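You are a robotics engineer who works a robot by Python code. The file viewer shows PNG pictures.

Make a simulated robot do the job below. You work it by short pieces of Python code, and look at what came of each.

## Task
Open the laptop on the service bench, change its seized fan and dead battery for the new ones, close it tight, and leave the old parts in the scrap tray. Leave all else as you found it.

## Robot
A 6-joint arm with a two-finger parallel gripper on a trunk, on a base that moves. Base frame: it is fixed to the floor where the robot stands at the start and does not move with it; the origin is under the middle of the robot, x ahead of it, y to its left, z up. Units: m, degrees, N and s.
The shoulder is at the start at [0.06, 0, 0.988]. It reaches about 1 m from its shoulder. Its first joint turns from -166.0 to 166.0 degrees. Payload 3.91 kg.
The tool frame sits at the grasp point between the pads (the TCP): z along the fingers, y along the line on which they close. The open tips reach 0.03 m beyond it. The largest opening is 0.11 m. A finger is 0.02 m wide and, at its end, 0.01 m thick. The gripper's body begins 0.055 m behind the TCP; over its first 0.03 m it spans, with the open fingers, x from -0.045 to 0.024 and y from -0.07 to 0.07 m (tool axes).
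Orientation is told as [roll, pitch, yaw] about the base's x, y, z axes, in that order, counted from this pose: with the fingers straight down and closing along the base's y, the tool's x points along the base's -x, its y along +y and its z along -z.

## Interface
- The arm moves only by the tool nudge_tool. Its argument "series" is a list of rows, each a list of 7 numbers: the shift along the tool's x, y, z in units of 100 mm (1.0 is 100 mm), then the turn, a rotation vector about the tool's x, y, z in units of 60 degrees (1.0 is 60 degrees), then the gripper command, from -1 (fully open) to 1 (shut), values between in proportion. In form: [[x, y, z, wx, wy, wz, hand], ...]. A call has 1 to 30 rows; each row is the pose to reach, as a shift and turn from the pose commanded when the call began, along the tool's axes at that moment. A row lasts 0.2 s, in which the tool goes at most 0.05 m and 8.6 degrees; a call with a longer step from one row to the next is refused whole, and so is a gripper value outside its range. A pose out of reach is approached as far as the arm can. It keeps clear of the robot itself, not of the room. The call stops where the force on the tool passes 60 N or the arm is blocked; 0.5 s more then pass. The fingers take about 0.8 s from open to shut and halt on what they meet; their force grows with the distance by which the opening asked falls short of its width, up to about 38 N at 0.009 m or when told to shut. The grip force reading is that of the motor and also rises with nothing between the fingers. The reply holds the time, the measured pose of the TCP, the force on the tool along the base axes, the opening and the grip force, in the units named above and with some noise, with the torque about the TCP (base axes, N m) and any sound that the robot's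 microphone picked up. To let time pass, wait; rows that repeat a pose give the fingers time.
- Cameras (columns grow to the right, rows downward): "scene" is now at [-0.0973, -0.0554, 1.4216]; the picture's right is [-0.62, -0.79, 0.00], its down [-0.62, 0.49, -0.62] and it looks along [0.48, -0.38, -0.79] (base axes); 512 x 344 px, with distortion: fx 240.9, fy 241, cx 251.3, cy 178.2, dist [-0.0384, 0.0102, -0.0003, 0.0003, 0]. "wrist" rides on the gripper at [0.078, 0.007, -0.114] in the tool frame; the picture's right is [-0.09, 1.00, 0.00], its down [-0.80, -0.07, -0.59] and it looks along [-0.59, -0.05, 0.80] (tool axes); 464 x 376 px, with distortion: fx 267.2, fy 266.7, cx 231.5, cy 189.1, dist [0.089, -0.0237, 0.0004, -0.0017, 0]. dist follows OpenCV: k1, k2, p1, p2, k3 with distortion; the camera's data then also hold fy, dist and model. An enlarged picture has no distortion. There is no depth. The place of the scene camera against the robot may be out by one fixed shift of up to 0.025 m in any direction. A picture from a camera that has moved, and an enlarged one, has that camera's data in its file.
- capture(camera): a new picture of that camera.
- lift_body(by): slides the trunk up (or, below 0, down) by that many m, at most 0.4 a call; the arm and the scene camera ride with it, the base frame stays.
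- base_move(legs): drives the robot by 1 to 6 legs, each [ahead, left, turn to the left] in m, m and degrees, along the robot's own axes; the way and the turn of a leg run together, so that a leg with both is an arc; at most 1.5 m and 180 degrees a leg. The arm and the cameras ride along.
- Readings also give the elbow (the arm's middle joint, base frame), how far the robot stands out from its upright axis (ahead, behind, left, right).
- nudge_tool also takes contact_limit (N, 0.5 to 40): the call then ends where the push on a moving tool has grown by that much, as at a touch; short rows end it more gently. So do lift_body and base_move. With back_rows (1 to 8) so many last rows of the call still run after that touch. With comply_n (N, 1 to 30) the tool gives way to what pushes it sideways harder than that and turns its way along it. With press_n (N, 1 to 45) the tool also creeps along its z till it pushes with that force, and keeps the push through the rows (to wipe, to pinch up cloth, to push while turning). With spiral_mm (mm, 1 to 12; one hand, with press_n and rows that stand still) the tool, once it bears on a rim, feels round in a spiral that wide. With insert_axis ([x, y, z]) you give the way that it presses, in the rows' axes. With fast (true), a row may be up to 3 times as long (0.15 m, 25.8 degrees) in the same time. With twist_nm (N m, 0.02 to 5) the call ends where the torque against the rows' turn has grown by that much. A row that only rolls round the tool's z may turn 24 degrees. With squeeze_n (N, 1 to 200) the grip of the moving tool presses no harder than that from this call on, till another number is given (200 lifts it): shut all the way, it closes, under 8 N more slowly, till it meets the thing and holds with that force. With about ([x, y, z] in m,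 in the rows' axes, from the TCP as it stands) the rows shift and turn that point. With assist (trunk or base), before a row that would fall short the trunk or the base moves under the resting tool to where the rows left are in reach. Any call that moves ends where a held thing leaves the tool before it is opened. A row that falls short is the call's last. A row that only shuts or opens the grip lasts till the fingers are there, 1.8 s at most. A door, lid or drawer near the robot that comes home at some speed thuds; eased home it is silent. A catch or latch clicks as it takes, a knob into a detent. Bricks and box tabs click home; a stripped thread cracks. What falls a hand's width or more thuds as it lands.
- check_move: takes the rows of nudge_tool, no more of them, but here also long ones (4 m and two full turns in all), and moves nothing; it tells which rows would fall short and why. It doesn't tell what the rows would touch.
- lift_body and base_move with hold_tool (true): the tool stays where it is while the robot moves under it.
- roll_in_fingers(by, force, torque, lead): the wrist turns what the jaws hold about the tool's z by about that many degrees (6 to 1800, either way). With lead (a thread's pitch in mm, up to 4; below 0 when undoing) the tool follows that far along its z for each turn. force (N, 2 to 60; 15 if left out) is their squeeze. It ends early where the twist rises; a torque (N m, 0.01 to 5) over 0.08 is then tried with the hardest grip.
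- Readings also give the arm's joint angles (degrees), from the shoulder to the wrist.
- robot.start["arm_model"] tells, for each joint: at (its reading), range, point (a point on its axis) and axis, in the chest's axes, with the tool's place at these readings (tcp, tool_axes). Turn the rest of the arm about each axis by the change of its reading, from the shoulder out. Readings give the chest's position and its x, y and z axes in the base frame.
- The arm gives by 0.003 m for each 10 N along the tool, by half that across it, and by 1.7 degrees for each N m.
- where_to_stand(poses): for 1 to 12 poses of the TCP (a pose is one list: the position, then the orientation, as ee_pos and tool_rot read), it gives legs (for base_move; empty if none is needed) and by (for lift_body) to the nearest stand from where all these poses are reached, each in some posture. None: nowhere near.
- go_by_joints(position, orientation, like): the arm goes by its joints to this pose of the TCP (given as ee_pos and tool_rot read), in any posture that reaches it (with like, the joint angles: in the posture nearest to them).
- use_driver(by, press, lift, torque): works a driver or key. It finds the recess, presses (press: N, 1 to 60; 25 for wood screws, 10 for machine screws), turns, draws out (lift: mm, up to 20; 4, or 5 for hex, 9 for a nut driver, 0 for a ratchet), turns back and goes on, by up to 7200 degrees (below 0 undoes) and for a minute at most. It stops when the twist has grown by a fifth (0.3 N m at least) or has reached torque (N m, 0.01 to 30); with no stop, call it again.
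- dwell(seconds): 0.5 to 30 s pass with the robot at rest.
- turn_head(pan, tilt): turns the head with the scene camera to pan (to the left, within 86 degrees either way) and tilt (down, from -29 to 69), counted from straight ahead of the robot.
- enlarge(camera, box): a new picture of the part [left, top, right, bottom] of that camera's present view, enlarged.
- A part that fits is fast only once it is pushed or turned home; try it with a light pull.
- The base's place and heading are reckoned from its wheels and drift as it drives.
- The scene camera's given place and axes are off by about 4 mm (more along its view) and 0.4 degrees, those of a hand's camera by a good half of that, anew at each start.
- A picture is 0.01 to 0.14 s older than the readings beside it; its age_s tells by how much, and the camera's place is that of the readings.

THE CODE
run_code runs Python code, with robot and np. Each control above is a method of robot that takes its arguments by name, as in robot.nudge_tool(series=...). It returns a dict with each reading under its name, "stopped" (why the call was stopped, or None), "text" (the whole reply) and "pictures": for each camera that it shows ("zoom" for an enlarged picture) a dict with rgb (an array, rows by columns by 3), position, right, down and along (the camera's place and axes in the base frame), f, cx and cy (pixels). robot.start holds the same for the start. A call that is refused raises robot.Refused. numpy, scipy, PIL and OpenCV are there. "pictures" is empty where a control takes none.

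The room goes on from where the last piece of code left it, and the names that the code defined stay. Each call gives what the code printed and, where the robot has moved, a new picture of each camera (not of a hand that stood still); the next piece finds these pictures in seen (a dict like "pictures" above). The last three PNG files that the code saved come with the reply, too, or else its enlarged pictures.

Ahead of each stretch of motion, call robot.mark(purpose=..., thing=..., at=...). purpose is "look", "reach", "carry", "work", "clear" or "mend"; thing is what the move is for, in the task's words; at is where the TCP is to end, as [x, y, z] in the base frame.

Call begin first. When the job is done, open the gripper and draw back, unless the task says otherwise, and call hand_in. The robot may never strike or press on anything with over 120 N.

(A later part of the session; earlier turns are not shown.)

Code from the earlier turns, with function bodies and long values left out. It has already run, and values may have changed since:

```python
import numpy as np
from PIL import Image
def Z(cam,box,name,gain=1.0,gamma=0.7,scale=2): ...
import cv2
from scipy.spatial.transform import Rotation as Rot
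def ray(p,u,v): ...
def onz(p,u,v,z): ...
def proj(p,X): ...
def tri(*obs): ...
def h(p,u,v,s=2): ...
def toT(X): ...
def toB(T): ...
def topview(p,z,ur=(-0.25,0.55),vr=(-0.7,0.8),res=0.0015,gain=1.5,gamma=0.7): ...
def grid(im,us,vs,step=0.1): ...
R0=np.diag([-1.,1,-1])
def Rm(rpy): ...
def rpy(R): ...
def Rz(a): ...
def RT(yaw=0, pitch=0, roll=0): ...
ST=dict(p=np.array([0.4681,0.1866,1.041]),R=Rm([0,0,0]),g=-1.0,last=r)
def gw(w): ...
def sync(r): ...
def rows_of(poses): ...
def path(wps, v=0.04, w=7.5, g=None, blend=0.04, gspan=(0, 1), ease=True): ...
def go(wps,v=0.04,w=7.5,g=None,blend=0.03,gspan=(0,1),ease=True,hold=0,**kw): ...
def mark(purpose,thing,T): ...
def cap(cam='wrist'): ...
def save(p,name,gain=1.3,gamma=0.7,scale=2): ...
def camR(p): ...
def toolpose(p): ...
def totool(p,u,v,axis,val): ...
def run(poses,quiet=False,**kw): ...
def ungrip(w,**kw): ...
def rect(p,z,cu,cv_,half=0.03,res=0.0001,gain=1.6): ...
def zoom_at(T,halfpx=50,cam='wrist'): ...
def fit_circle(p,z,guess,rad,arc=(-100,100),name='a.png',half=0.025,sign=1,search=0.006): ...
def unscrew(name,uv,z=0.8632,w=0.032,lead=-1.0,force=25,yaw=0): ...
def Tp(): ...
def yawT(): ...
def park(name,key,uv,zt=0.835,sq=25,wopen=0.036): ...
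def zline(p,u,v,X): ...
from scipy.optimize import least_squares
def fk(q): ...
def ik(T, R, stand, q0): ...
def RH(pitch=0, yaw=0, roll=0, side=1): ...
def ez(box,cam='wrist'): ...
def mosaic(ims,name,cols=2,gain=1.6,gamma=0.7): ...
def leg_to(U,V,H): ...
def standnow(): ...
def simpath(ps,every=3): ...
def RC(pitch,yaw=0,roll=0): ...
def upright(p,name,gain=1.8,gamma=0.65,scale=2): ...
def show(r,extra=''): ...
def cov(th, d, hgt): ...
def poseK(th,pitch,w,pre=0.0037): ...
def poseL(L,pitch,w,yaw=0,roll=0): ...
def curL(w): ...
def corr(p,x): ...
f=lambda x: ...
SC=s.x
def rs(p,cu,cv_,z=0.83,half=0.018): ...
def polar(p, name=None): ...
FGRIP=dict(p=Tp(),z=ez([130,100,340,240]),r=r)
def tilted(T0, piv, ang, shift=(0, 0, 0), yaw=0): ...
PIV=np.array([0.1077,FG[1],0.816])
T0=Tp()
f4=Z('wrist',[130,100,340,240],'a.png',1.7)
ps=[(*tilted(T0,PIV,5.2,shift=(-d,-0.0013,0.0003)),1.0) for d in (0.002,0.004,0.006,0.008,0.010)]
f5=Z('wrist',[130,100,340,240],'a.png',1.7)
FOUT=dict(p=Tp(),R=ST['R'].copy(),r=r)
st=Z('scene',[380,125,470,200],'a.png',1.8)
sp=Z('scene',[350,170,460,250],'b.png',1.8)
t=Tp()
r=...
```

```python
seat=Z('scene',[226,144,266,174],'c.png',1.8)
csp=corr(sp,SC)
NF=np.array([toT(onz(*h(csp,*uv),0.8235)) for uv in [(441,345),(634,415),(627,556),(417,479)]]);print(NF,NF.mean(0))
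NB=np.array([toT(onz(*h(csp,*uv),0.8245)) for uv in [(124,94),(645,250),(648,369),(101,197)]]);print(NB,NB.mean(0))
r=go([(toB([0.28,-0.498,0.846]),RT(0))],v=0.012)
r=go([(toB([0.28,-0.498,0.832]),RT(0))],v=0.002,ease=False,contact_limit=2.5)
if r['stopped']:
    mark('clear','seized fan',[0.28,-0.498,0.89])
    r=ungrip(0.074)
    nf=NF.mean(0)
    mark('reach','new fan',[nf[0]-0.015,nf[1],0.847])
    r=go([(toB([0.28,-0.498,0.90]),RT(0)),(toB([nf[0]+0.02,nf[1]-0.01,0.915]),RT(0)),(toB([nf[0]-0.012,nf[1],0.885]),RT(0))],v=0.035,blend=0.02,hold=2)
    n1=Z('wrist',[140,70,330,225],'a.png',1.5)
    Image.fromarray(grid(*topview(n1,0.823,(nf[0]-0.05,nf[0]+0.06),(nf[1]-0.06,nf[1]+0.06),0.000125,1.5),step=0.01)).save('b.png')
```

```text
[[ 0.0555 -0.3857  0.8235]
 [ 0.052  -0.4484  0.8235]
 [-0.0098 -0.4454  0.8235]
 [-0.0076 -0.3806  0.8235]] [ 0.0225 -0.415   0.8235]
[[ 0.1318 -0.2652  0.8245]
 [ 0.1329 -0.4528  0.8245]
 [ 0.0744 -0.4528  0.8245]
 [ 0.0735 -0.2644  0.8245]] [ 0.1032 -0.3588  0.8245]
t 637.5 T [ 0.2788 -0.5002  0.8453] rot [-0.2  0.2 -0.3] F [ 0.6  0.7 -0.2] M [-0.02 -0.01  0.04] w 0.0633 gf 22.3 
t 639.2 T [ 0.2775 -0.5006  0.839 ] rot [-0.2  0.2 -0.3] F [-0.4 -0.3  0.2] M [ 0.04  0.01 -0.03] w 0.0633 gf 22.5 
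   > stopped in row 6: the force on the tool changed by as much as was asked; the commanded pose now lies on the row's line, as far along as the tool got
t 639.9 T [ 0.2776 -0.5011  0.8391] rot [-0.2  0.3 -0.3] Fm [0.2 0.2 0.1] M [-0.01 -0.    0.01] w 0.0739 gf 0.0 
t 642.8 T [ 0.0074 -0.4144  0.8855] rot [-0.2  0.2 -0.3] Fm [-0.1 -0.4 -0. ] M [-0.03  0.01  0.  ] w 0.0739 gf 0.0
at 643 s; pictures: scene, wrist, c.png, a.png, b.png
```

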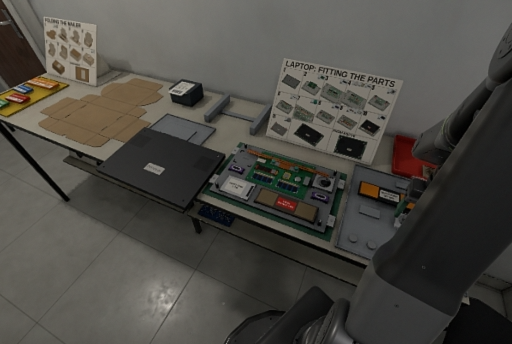

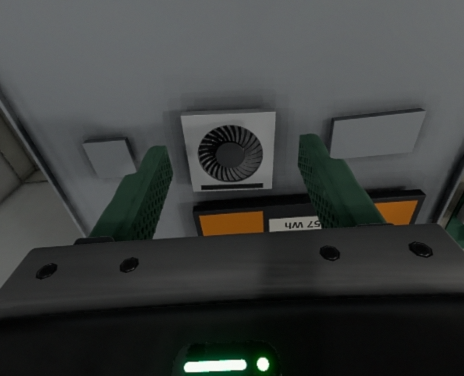

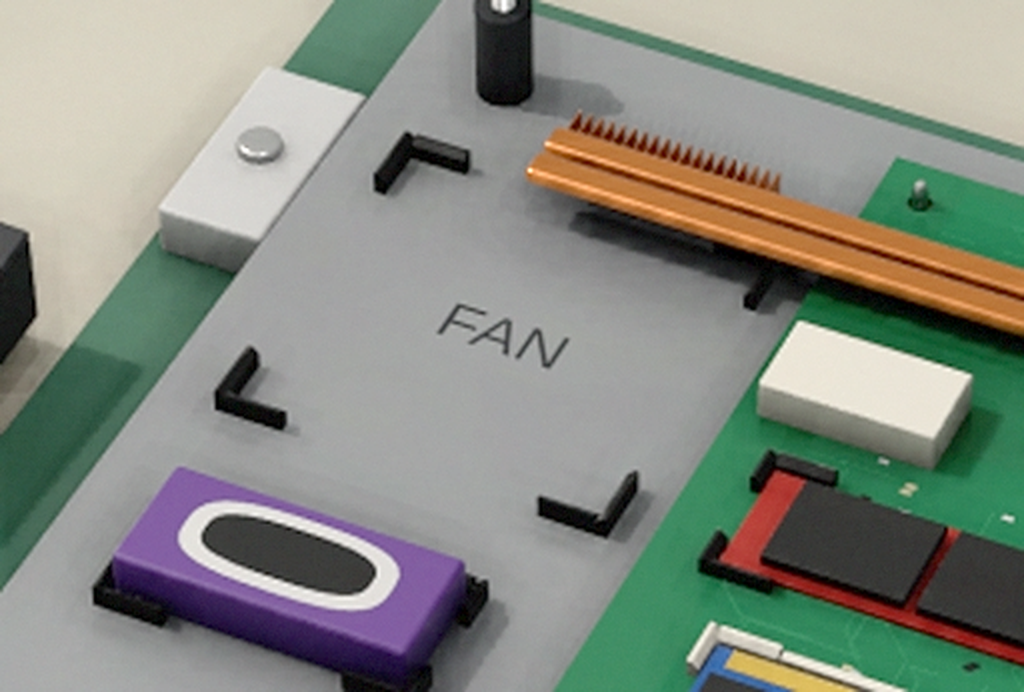

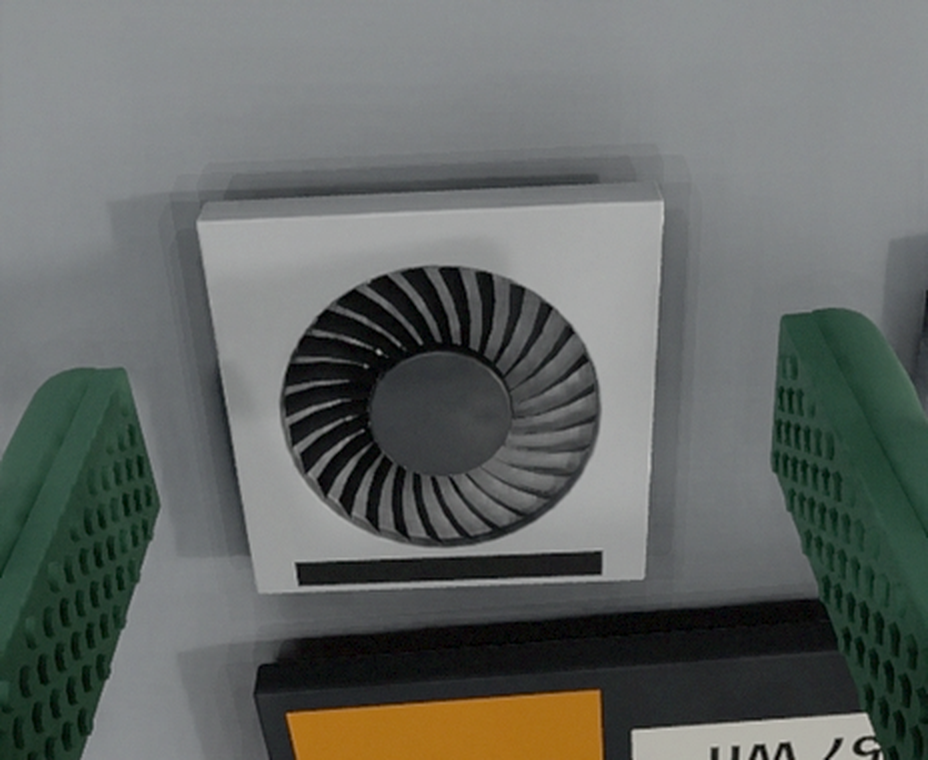

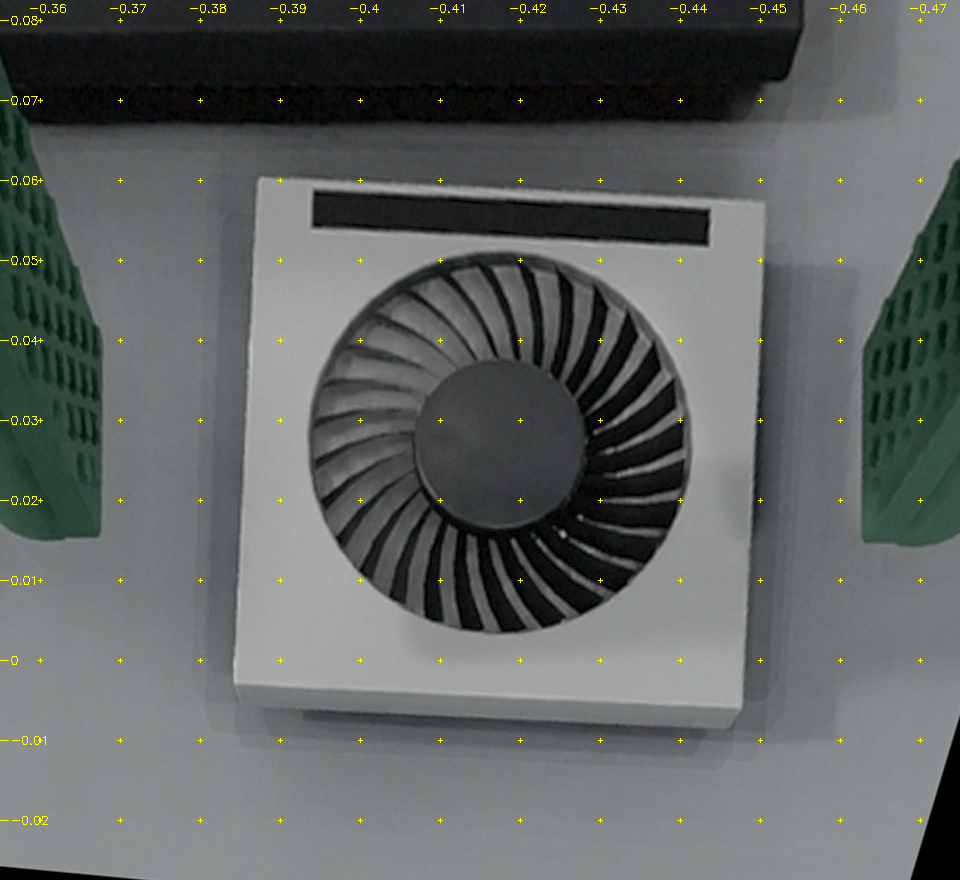

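```python
from scipy.ndimage import map_coordinates,gaussian_filter
def refine(p,cs,s=2,rng=(0.08,0.92),wid=2.5,spans=None):
    g=gaussian_filter(p['rgb'].astype(float).mean(2)**0.7,0.7);c=(np.array(cs,float)+.5)/s-.5;cen=c.mean(0);L=[]
    for i in range(4):
        a,b=c[i],c[(i+1)%4];d=(b-a)/np.linalg.norm(b-a);n=np.array([-d[1],d[0]]);n*=np.sign(n@(a-cen));pts=[]
        ts=np.linspace(*rng,40) if not spans or spans[i] is None else np.concatenate([np.linspace(*x,15) for x in spans[i]])
        for t in ts:
            o=np.arange(-wid,wid,0.1);P=a+t*(b-a)+o[:,None]*n;v=map_coordinates(g,[P[:,1],P[:,0]],order=3,mode='nearest');k=np.argmax(np.abs(np.gradient(v)));pts.append(P[k])
        pts=np.array(pts,'f4');vx,vy,x0,y0=cv2.fitLine(pts,cv2.DIST_HUBER,0.3,0.01,0.01).ravel();L.append(np.cross([x0,y0,1],[x0+vx,y0+vy,1]))
    out=[np.cross(L[i-1],L[i]) for i in range(4)];return np.array([x[:2]/x[2] for x in out])
def fit_rect(p,c,su,sv,x0,tool=False,free_tilt=False):
    # corners in order NR,NL,FL,FR ; returns centre (T frame, or tool-aligned frame: U=-x,V=y,z=-z) and yaw
    M=np.array([[-su,-sv,0],[-su,sv,0],[su,sv,0],[su,-sv,0]])/2;pt,Rt=toolpose(p)
    def W(x):
        Rr=Rot.from_euler('xyz',[x[4],x[5],x[3]],degrees=True).as_matrix() if free_tilt else Rz(x[3]);P=x[:3]+M@Rr.T
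        return [pt+Rt@R0@a for a in P] if tool else [toB(a) for a in P]
    s=least_squares(lambda x:np.concatenate([proj(p,a)-b for a,b in zip(W(x),c)]),np.r_[x0,0,0] if free_tilt else x0,x_scale=[.001,.001,.001,1,1,1][:6 if free_tilt else 4])
    return s.x,np.abs(s.fun).max()
c5=refine(f5,[(190,233),(708,189),(694,582),(275,608)],spans=[None,[(0.01,0.08),(0.55,0.95)],None,[(0.05,0.45),(0.92,0.98)]])
print(c5*2+.5)
OLD,e=fit_rect(f5,c5,0.064,0.064,[0.015,0,-0.023,0],tool=True);print('old in tool',OLD,e,fit_rect(f5,c5,0.064,0.064,[0.015,0,-0.023,0],tool=True,free_tilt=True))
cn1=refine(n1,[(197,221),(664,201),(644,579),(258,593)])
NEW,e=fit_rect(n1,cn1,0.064,0.064,[0.027,-0.417,0.822,-2.7]);print('new',NEW,e,toT(toolpose(n1)[0]),Tp())
```

```text
[[186.6236 231.376 ]
 [709.4011 187.577 ]
 [692.1677 576.1109]
 [276.8373 610.1807]]
old in tool [ 0.0156  0.0005 -0.0234  0.2897] 1.9885176761951584 (array([ 0.0155,  0.0005, -0.0231, -0.0117, -1.07  ,  0.5455]), np.float64(0.7369654972448103))
new [ 0.028  -0.4176  0.8207 -2.7669] 1.1550453366405122 [ 0.0081 -0.4139  0.8844] [ 0.0105 -0.415   0.885 ]
at 643 s; pictures: none, as the robot has not moved
```

```python
def corners_pred(p,x,su,sv):
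    M=np.array([[-su,-sv,0],[-su,sv,0],[su,sv,0],[su,-sv,0]])/2
    return np.array([proj(p,toB(x[:3]+Rz(x[3])@m)) for m in M])
def drawq(p,c,name,gain=1.6):
    im=cv2.resize((np.clip(p['rgb']/255*gain,0,1)**0.7*255).astype('uint8'),None,fx=2,fy=2,interpolation=cv2.INTER_CUBIC)
    cv2.polylines(im,[np.round((c*2+.5)*16).astype('i4')],True,(255,0,0),1,cv2.LINE_AA,4);Image.fromarray(im).save(name)
G=np.array([0.0128,-0.4175])
r=go([(toB([*G,0.853]),RT(-2.8))],v=0.012,hold=2)
n2=ez([130,100,340,240]);c=corners_pred(n2,NEW,0.064,0.064);c=refine(n2,c,s=1,wid=6);c=refine(n2,c,s=1);drawq(n2,c,'a.png')
print(fit_rect(n2,c,0.064,0.064,NEW),fit_rect(n2,c,0.064,0.064,[0.015,0,-0.03,0],tool=True))
```

```text
t 644.3 T [ 0.0102 -0.4178  0.8545] rot [ 0.2  0.2 -3.2] Fm [ 0.3 -0.3  0.3] M [ 0.01 -0.   -0.01] w 0.0739 gf 0.1 
(array([ 0.0283, -0.4167,  0.8213, -2.7388]), np.float64(1.3747442722319647)) (array([ 0.0173,  0.0009, -0.0324,  0.4164]), np.float64(1.420041058443644))
at 644 s; pictures: scene, wrist, a.png
```

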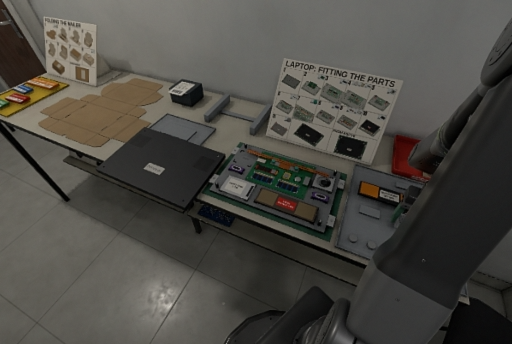

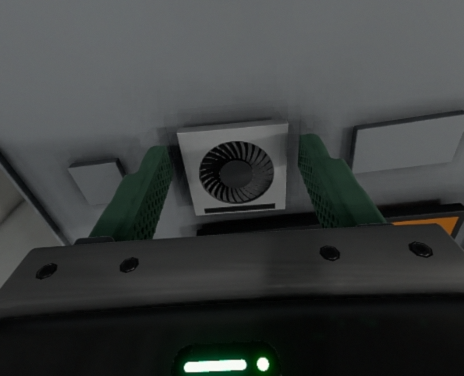

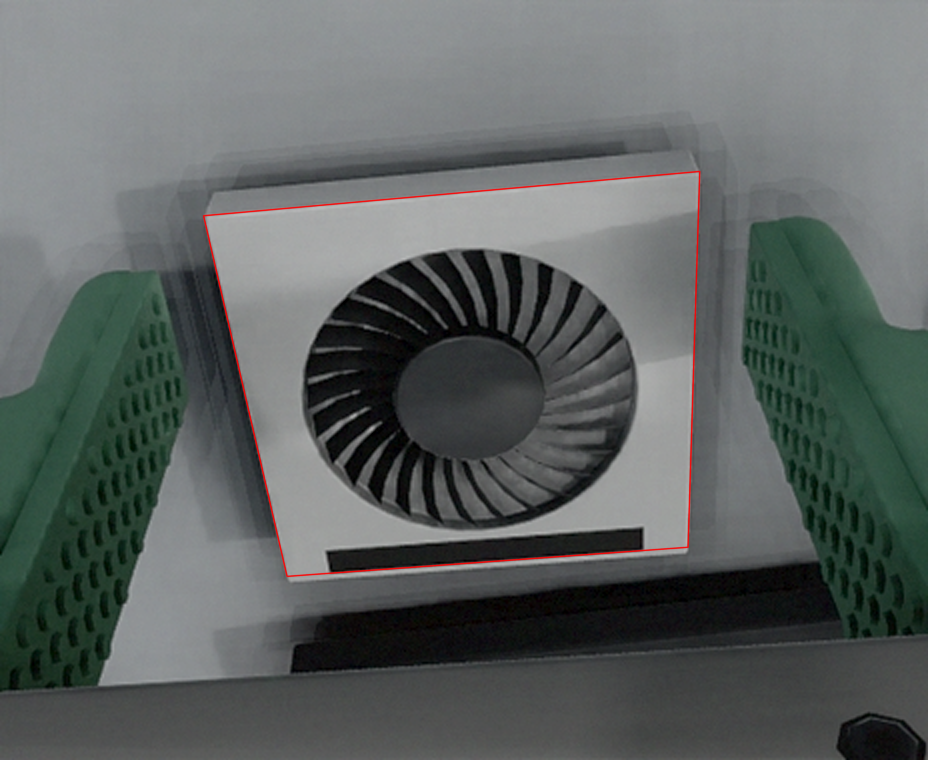

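```python
G2=G+[0.0016,0.0003]
r=go([(toB([*G2,0.8437]),RT(-2.6))],v=0.004,hold=1,contact_limit=4)
r=run([(ST['p'],ST['R'],1.0)]*4,squeeze_n=22)
def infan(name='a.png'):
    p=ez([130,100,340,240]);c=refine(p,c5,s=1,wid=7,spans=[None,[(0.01,0.08),(0.55,0.95)],None,[(0.05,0.45),(0.92,0.98)]]);c=refine(p,c,s=1,spans=[None,[(0.01,0.08),(0.55,0.95)],None,[(0.05,0.45),(0.92,0.98)]]);drawq(p,c,name)
    print(fit_rect(p,c,0.064,0.064,[0.015,0,-0.023,0],tool=True));return p,c
n3,c3=infan();print(OLD, c3-c5)
```

```text
t 645.5 T [ 0.0141 -0.4173  0.8453] rot [ 0.2  0.2 -3.2] F [ 1.  -0.8  0.4] M [ 0.04 -0.01  0.02] w 0.0739 gf 0.1 
t 647.3 T [ 0.0142 -0.417   0.8457] rot [ 0.   0.1 -2.8] Fm [-0.1 -0.1 -0.1] M [-0.02  0.   -0.01] w 0.063 gf 21.8 
(array([ 0.0151,  0.0004, -0.0233, -0.004 ]), np.float64(1.4174920045309136))
[ 0.0156  0.0005 -0.0234  0.2897] [[-0.6455 -1.5954]
 [ 0.3984 -1.335 ]
 [ 0.1062 -0.1456]
 [-1.8504 -3.2038]]
at 647 s; pictures: scene, wrist, a.png
```

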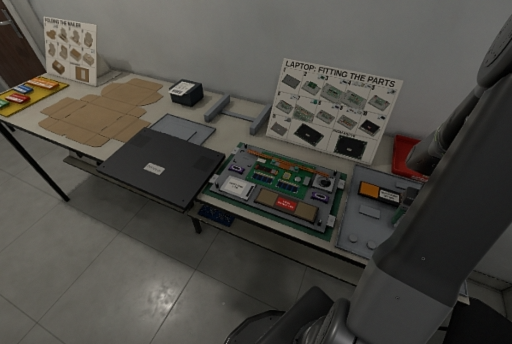

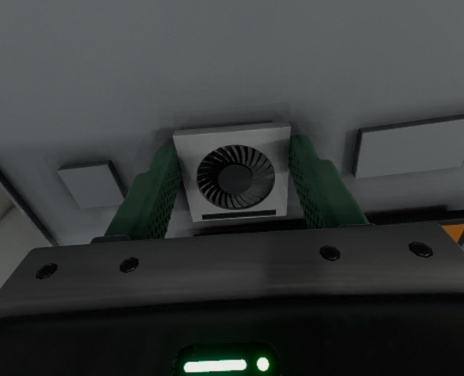

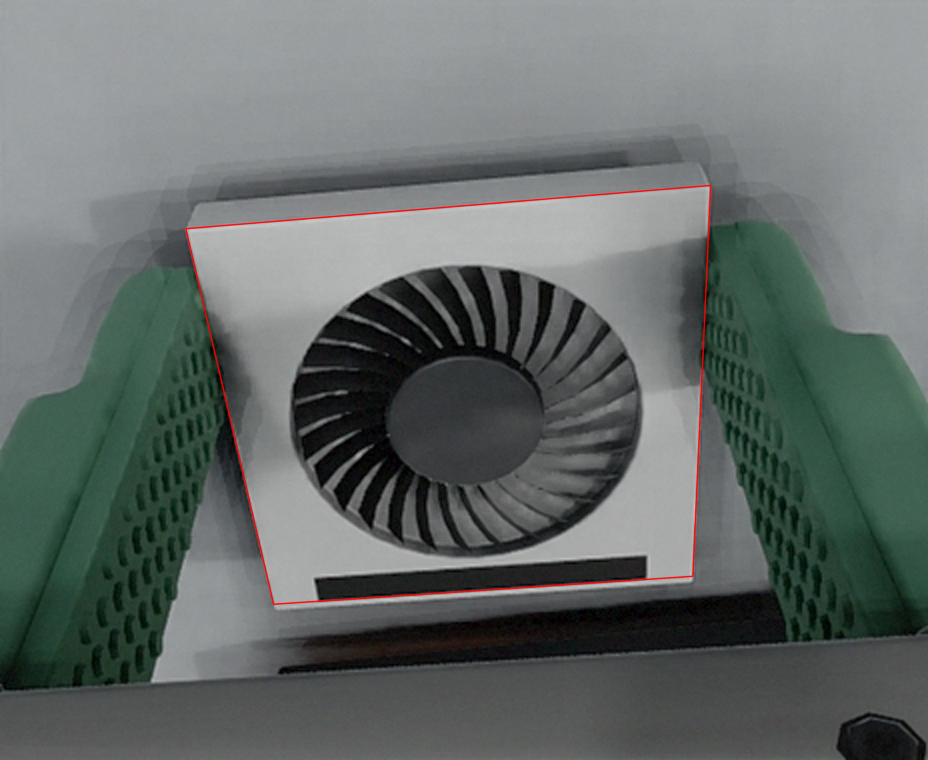

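```python
mark('carry','new fan',[0.060,0.139,0.847])
t=Tp();fo=FOUT['p'];print(fo)
wps=[(toB(t+[0,0,0.06]),None),(toB([0.03,-0.15,0.93]),RT(0)),(toB(fo+[-0.001,0,0.055]),FOUT['R']),(toB(fo+[-0.001,0,0.02]),FOUT['R'])]
r=go(wps,v=0.04,blend=0.025)
r=go([(toB(fo+[0,0,0.005]),FOUT['R'])],v=0.006,hold=2)
n4=Z('wrist',[130,100,340,240],'a.png',1.5)
n4s=Z('scene',[222,140,267,175],'b.png',1.8)
def crop(p,box,k=4,gain=1.8):
    im=p['rgb'][box[1]:box[3],box[0]:box[2]];return cv2.resize((np.clip(im/255*gain,0,1)**0.7*255).astype('uint8'),None,fx=k,fy=k,interpolation=cv2.INTER_CUBIC)
mosaic([crop(f5,(260,250,390,335)),crop(n4,(260,250,390,335)),crop(f5,(260,0,390,85)),crop(n4,(260,0,390,85))],'c.png')
```

```text
[0.053  0.1388 0.8515]
t 651.5 T [0.0528 0.1372 0.8732] rot [ 0.1  5.  -0.1] F [-0.1 -0.6  0.6] M [0.   0.02 0.01] w 0.063 gf 22.1 
t 653.0 T [0.0553 0.1384 0.8585] rot [ 0.1  5.  -0.1] Fm [-0.1 -0.1 -0.7] M [0.04 0.02 0.01] w 0.063 gf 21.9
at 653 s; pictures: scene, wrist, a.png, b.png, c.png
```

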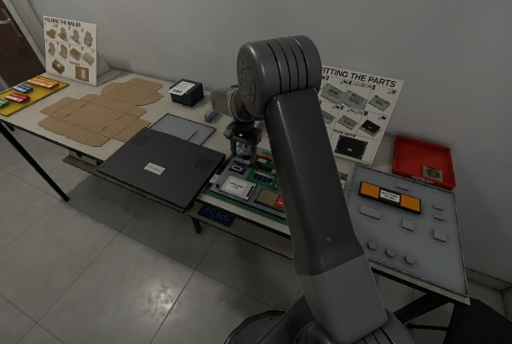

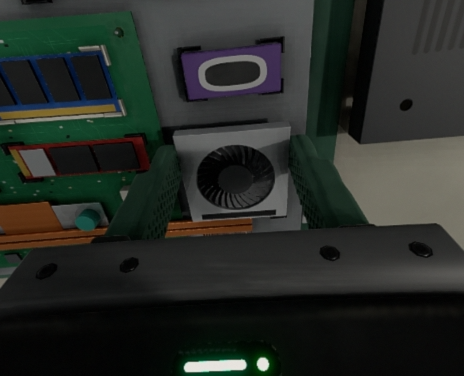

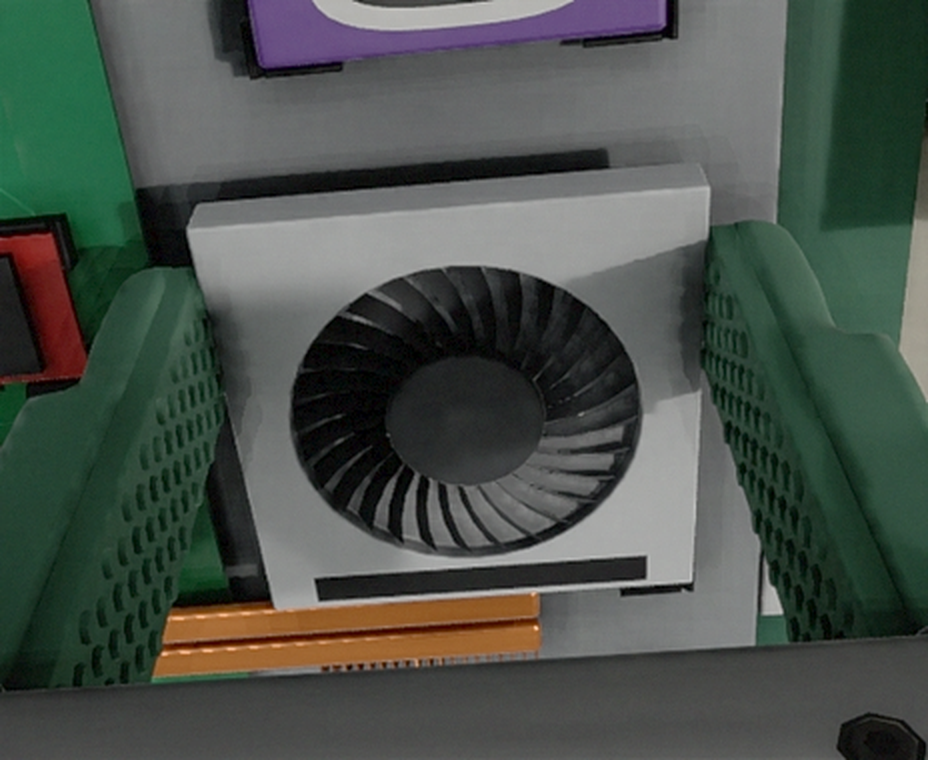

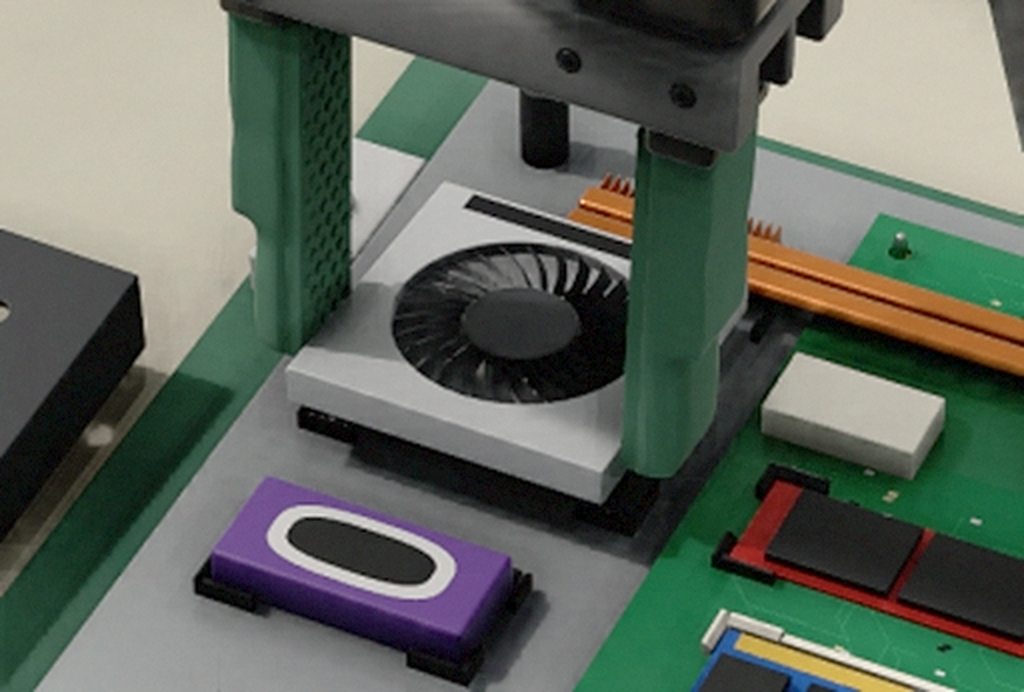

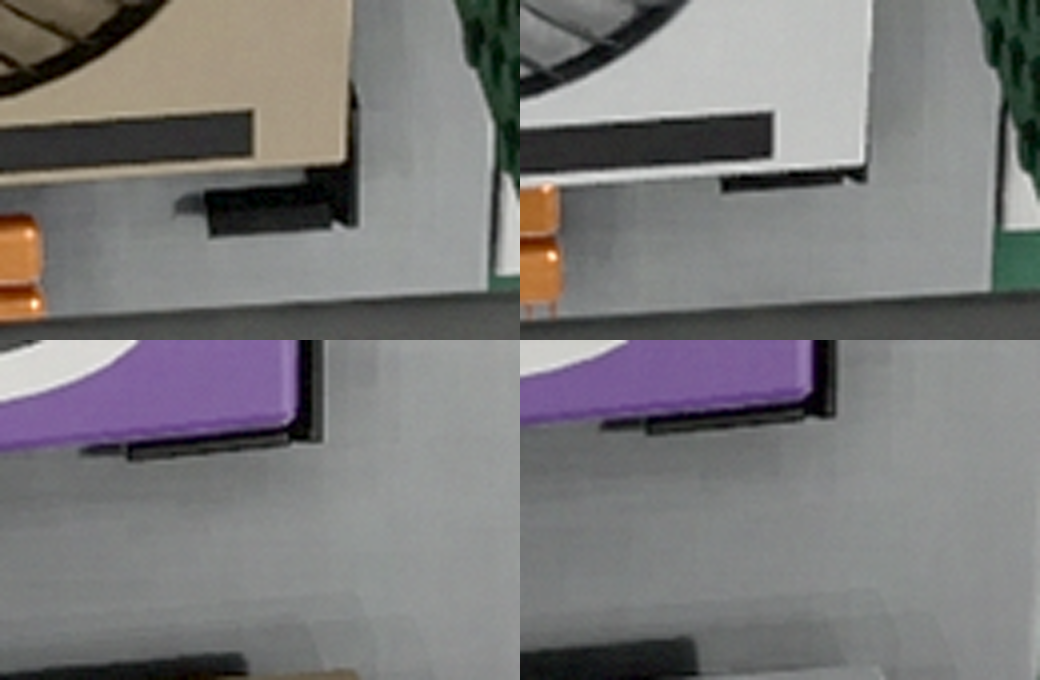

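```python
r=go([(toB(fo),FOUT['R'])],v=0.0015,ease=False,hold=2,contact_limit=3)
n5=ez([130,100,340,240])
mosaic([crop(f5,(260,250,390,335)),crop(n5,(260,250,390,335)),crop(f5,(260,0,390,85)),crop(n5,(260,0,390,85))],'c.png')
```

```text
t 654.4 T [0.0534 0.1378 0.852 ] rot [ 0.1  5.  -0.1] Fm [ 0.3 -0.3  0. ] M [0.   0.02 0.01] w 0.063 gf 21.7
at 654 s; pictures: scene, wrist, c.png
```

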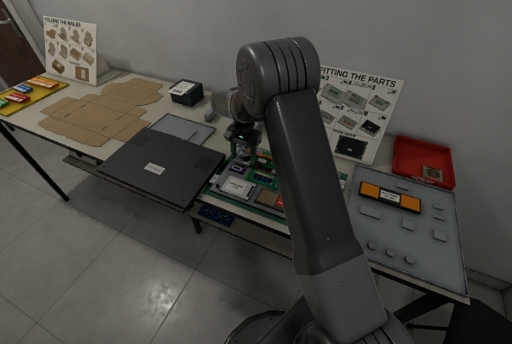

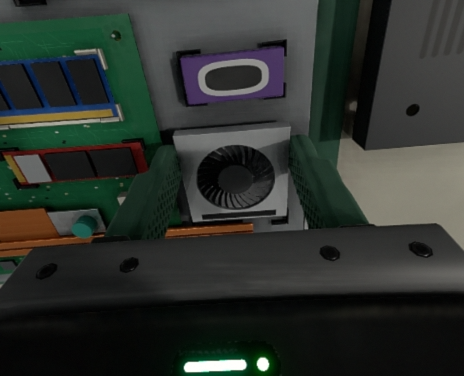

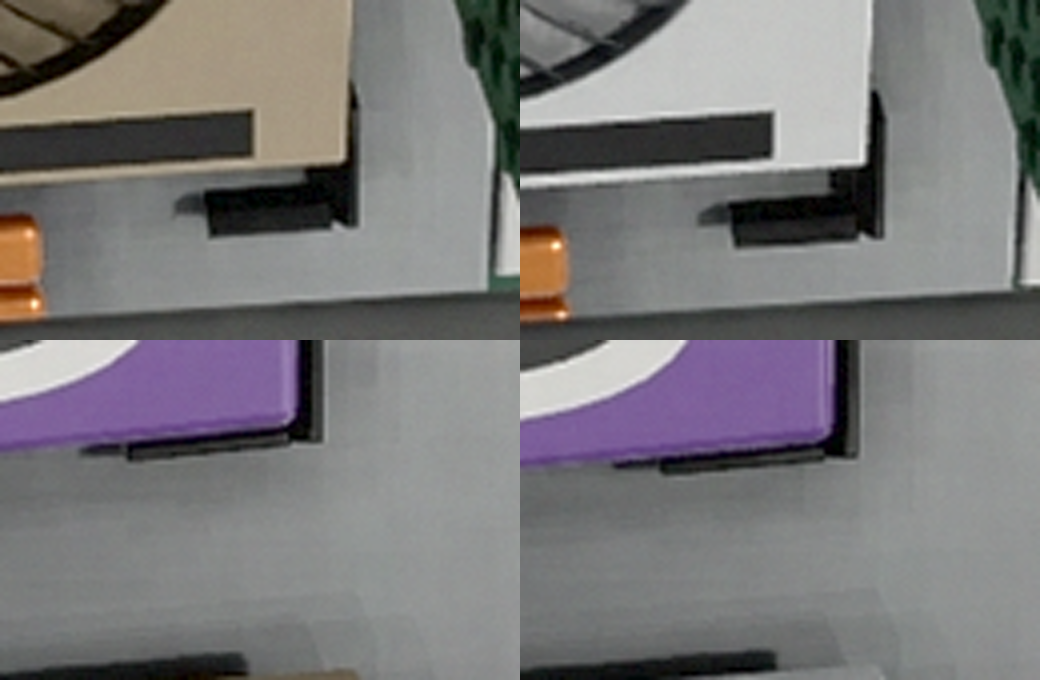

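```python
mark('work','new fan',[0.060,0.139,0.847])
ps=[(*tilted(T0,PIV,5.1,shift=(-d,-0.0011,0.0001)),1.0) for d in (0.008,0.006,0.004,0.0025,0.001,0.0,-0.001)]
r=run(ps+[ps[-1]]*2,contact_limit=3)
print(Tp())
n6=Z('wrist',[130,100,340,240],'a.png',1.5)
n6s=Z('scene',[222,140,267,175],'b.png',1.8)
mosaic([crop(f4,(260,250,390,335)),crop(n6,(260,250,390,335)),crop(f4,(260,50,390,135)),crop(n6,(260,50,390,135))],'c.png')
```

```text
t 655.9 T [0.0595 0.1387 0.8519] rot [ 0.1  5.2 -0.1] F [-1.   0.7 -0.6] M [ 0.03  0.08 -0.05] w 0.063 gf 21.6 
   > stopped in row 5: the force on the tool changed by as much as was asked; the commanded pose now lies on the row's line, as far along as the tool got
[0.0595 0.139  0.8512]
at 656 s; pictures: scene, wrist, a.png, b.png, c.png
```

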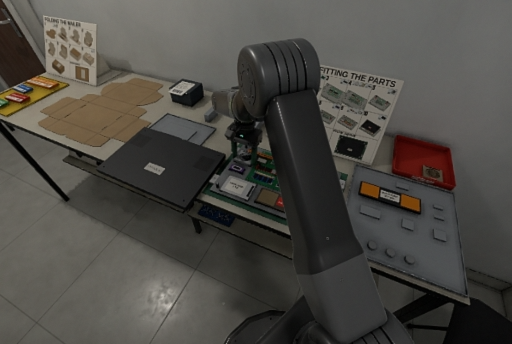

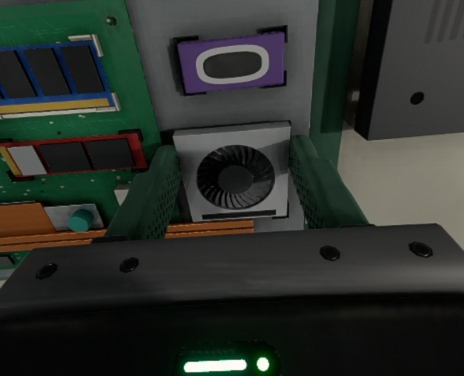

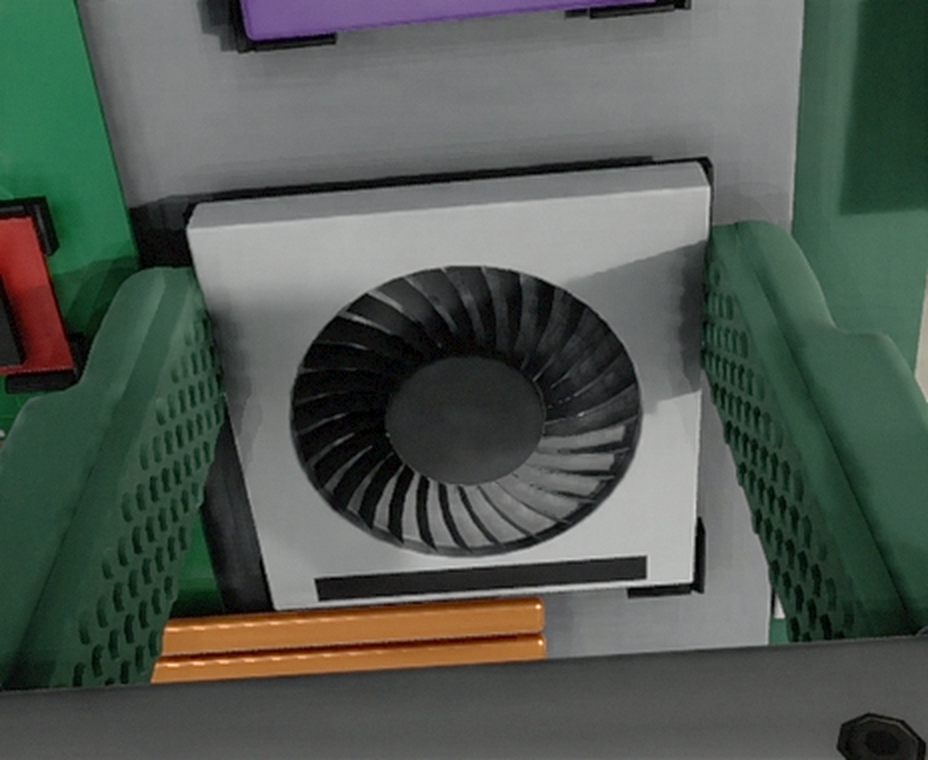

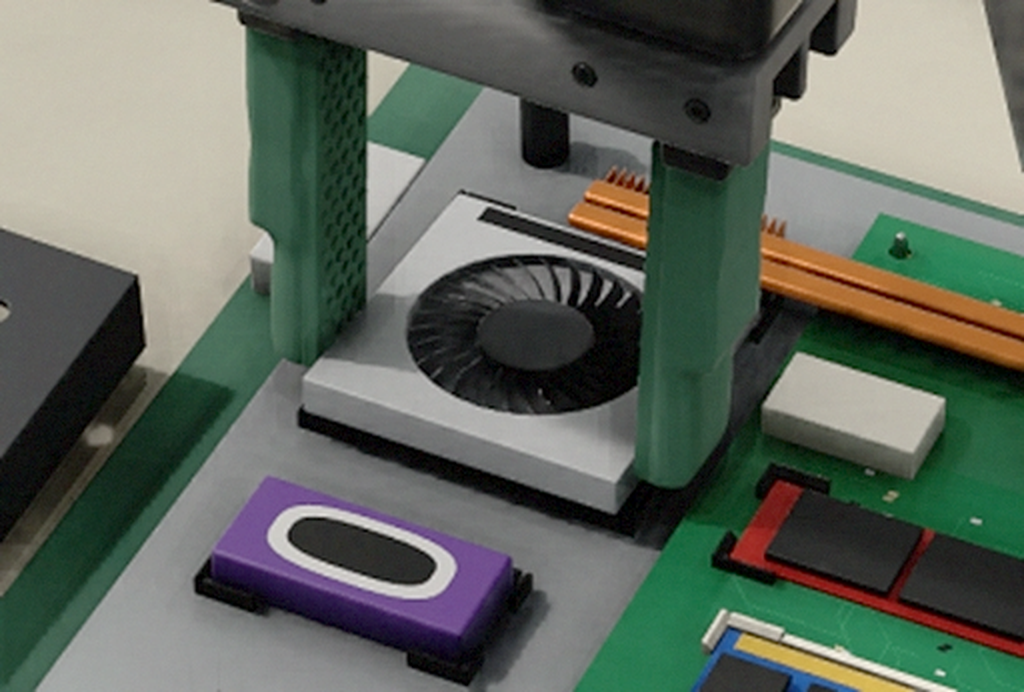

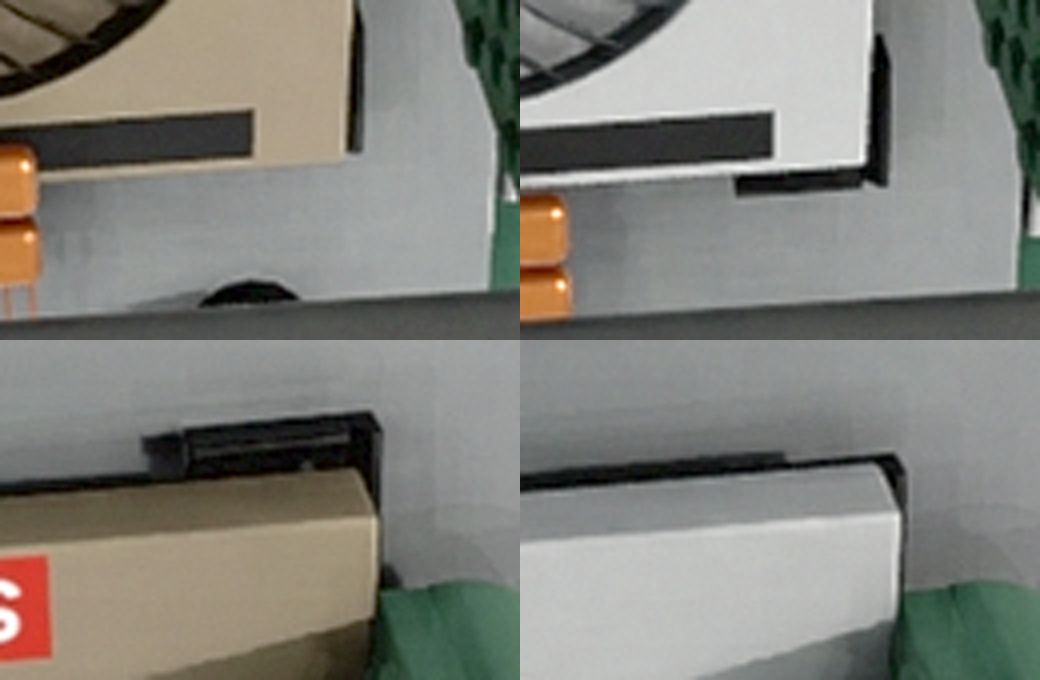

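```python
mark('mend','new fan',[0.060,0.139,0.847])
t=Tp()
r=go([(toB(t+[-0.0015,0.0002,0]),None)],v=0.002,ease=False)
t=Tp()
r=go([(toB(t+[0,0,-0.003]),None)],v=0.0006,ease=False,hold=2,contact_limit=2)
print(Tp())
n7=ez([130,100,340,240]);n7s=Z('scene',[222,140,267,175],'b.png',1.8)
mosaic([crop(n6,(200,250,390,335),3),crop(n7,(200,250,390,335),3)],'c.png',cols=1)
```

```text
t 656.5 T [0.0576 0.1393 0.8516] rot [-0.   5.1 -0.2] F [ 0.8 -0.7 -0.4] M [-0.07  0.   -0.01] w 0.063 gf 22.1 
t 657.8 T [0.0573 0.1387 0.8506] rot [ 0.1  5.1 -0.2] F [ 1.2  0.4 -0.2] M [-0.01  0.   -0.03] w 0.063 gf 22.2 
   > stopped in row 4: the force on the tool changed by as much as was asked; the commanded pose now lies on the row's line, as far along as the tool got
[0.058  0.1392 0.8506]
at 658 s; pictures: scene, wrist, b.png, c.png
```

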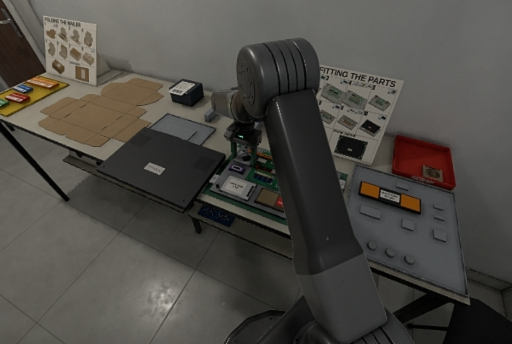

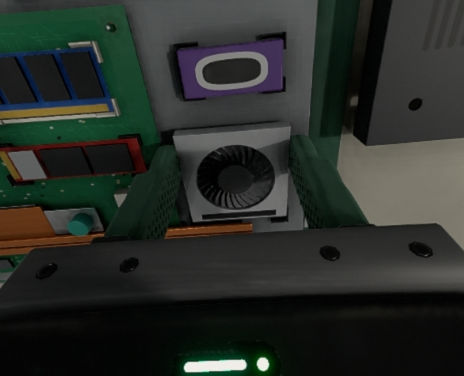

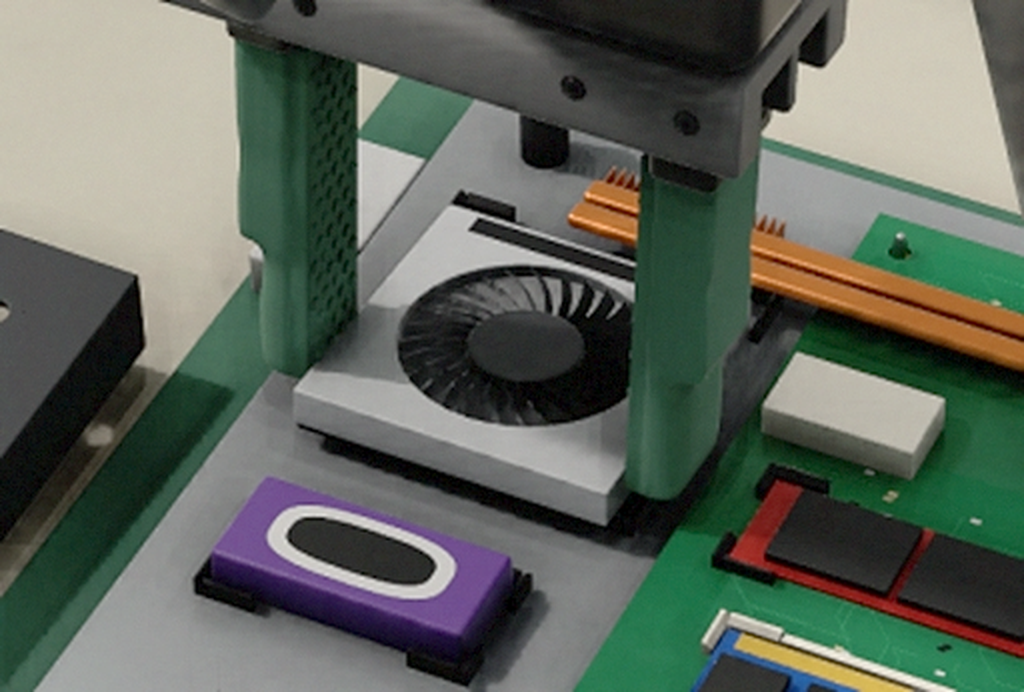

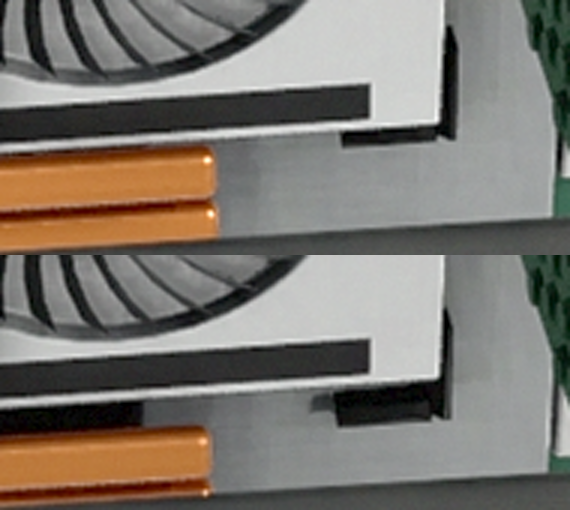

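```python
mark('work','new fan',[0.060,0.139,0.847])
t=Tp()
r=run([(toB(t+[0,0,-0.0009]),ST['R'],1.0)]*3)
t=Tp()
r=go([(toB([0.0645,t[1],t[2]]),None)],v=0.001,ease=False,hold=2,contact_limit=4)
print(Tp())
n8=ez([130,100,340,240]);n8s=Z('scene',[222,140,267,175],'b.png',1.8)
mosaic([crop(f4,(260,250,390,335)),crop(n8,(260,250,390,335)),crop(f4,(260,50,390,135)),crop(n8,(260,50,390,135))],'c.png')
```

```text
t 658.5 T [0.0576 0.1388 0.8503] rot [ 0.2  5.  -0.2] Fm [ 0.6 -0.3  1.5] M [ 0.04 -0.11 -0.06] w 0.063 gf 21.9 
t 660.5 T [0.063  0.1392 0.8491] rot [ 0.1  5.1 -0.2] Fm [-0.8 -1.2  2.3] M [ 0.04 -0.1  -0.02] w 0.063 gf 22.1 
[0.0645 0.1392 0.8497]
at 661 s; pictures: scene, wrist, b.png, c.png
```

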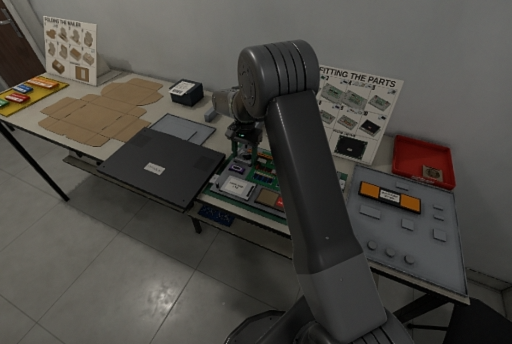

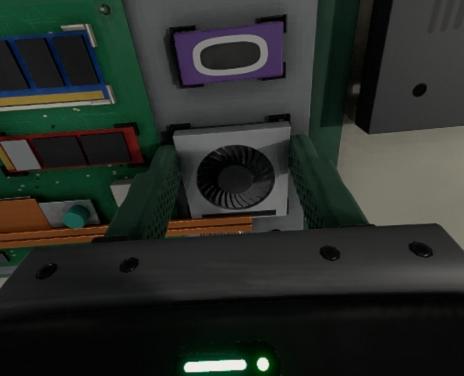

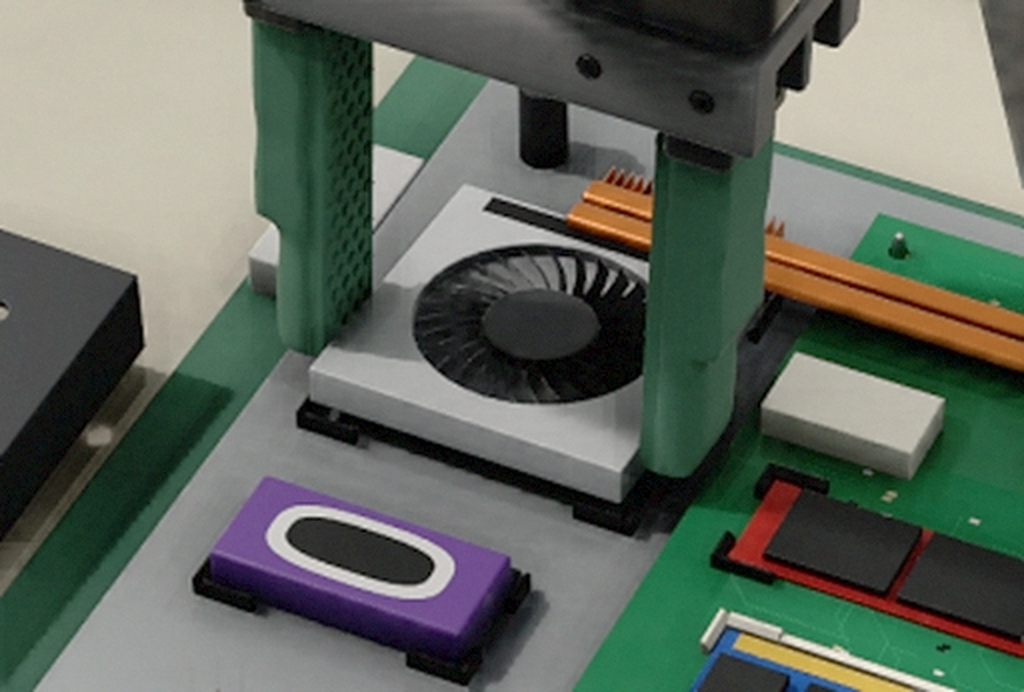

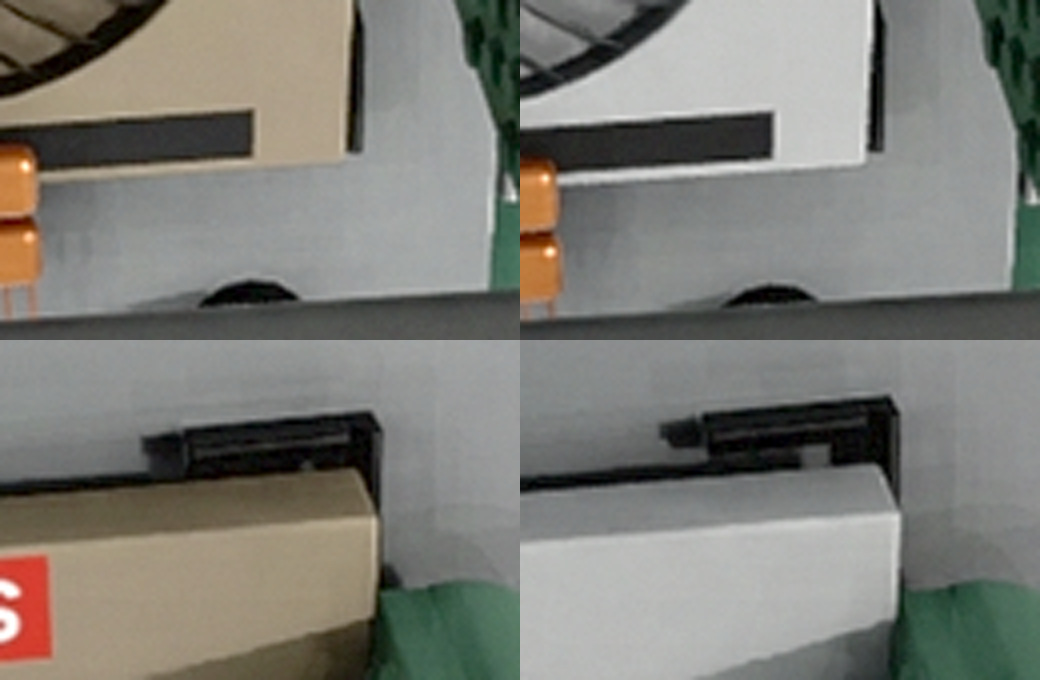

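```python
print(Tp()-toT(tilted(T0,PIV,5.1)[0]))
ps=[(*tilted(T0,PIV,a,shift=(0.0008+0.0002*a,-0.0010,-0.0013)),1.0) for a in (4.2,3.3,2.4,1.6,0.8,0.0)]
r=run(ps+[ps[-1]]*2,contact_limit=6)
print(Tp())
n9=Z('wrist',[130,100,340,240],'a.png',1.5);n9s=Z('scene',[222,140,267,175],'b.png',1.8)
mosaic([crop(FGRIP['z'],(260,50,390,135)),crop(n9,(260,50,390,135)),crop(FGRIP['z'],(50,70,180,155)),crop(n9,(50,70,180,155))],'c.png')
```

```text
[ 0.0016 -0.0009 -0.0014]
t 662.3 T [0.0607 0.1393 0.8465] rot [-0.1  0.3  0.1] Fm [-1.5 -2.4  0.4] M [-0.06  0.03  0.02] w 0.063 gf 22.3 
[0.0608 0.1391 0.8457]
at 662 s; pictures: scene, wrist, a.png, b.png, c.png
```

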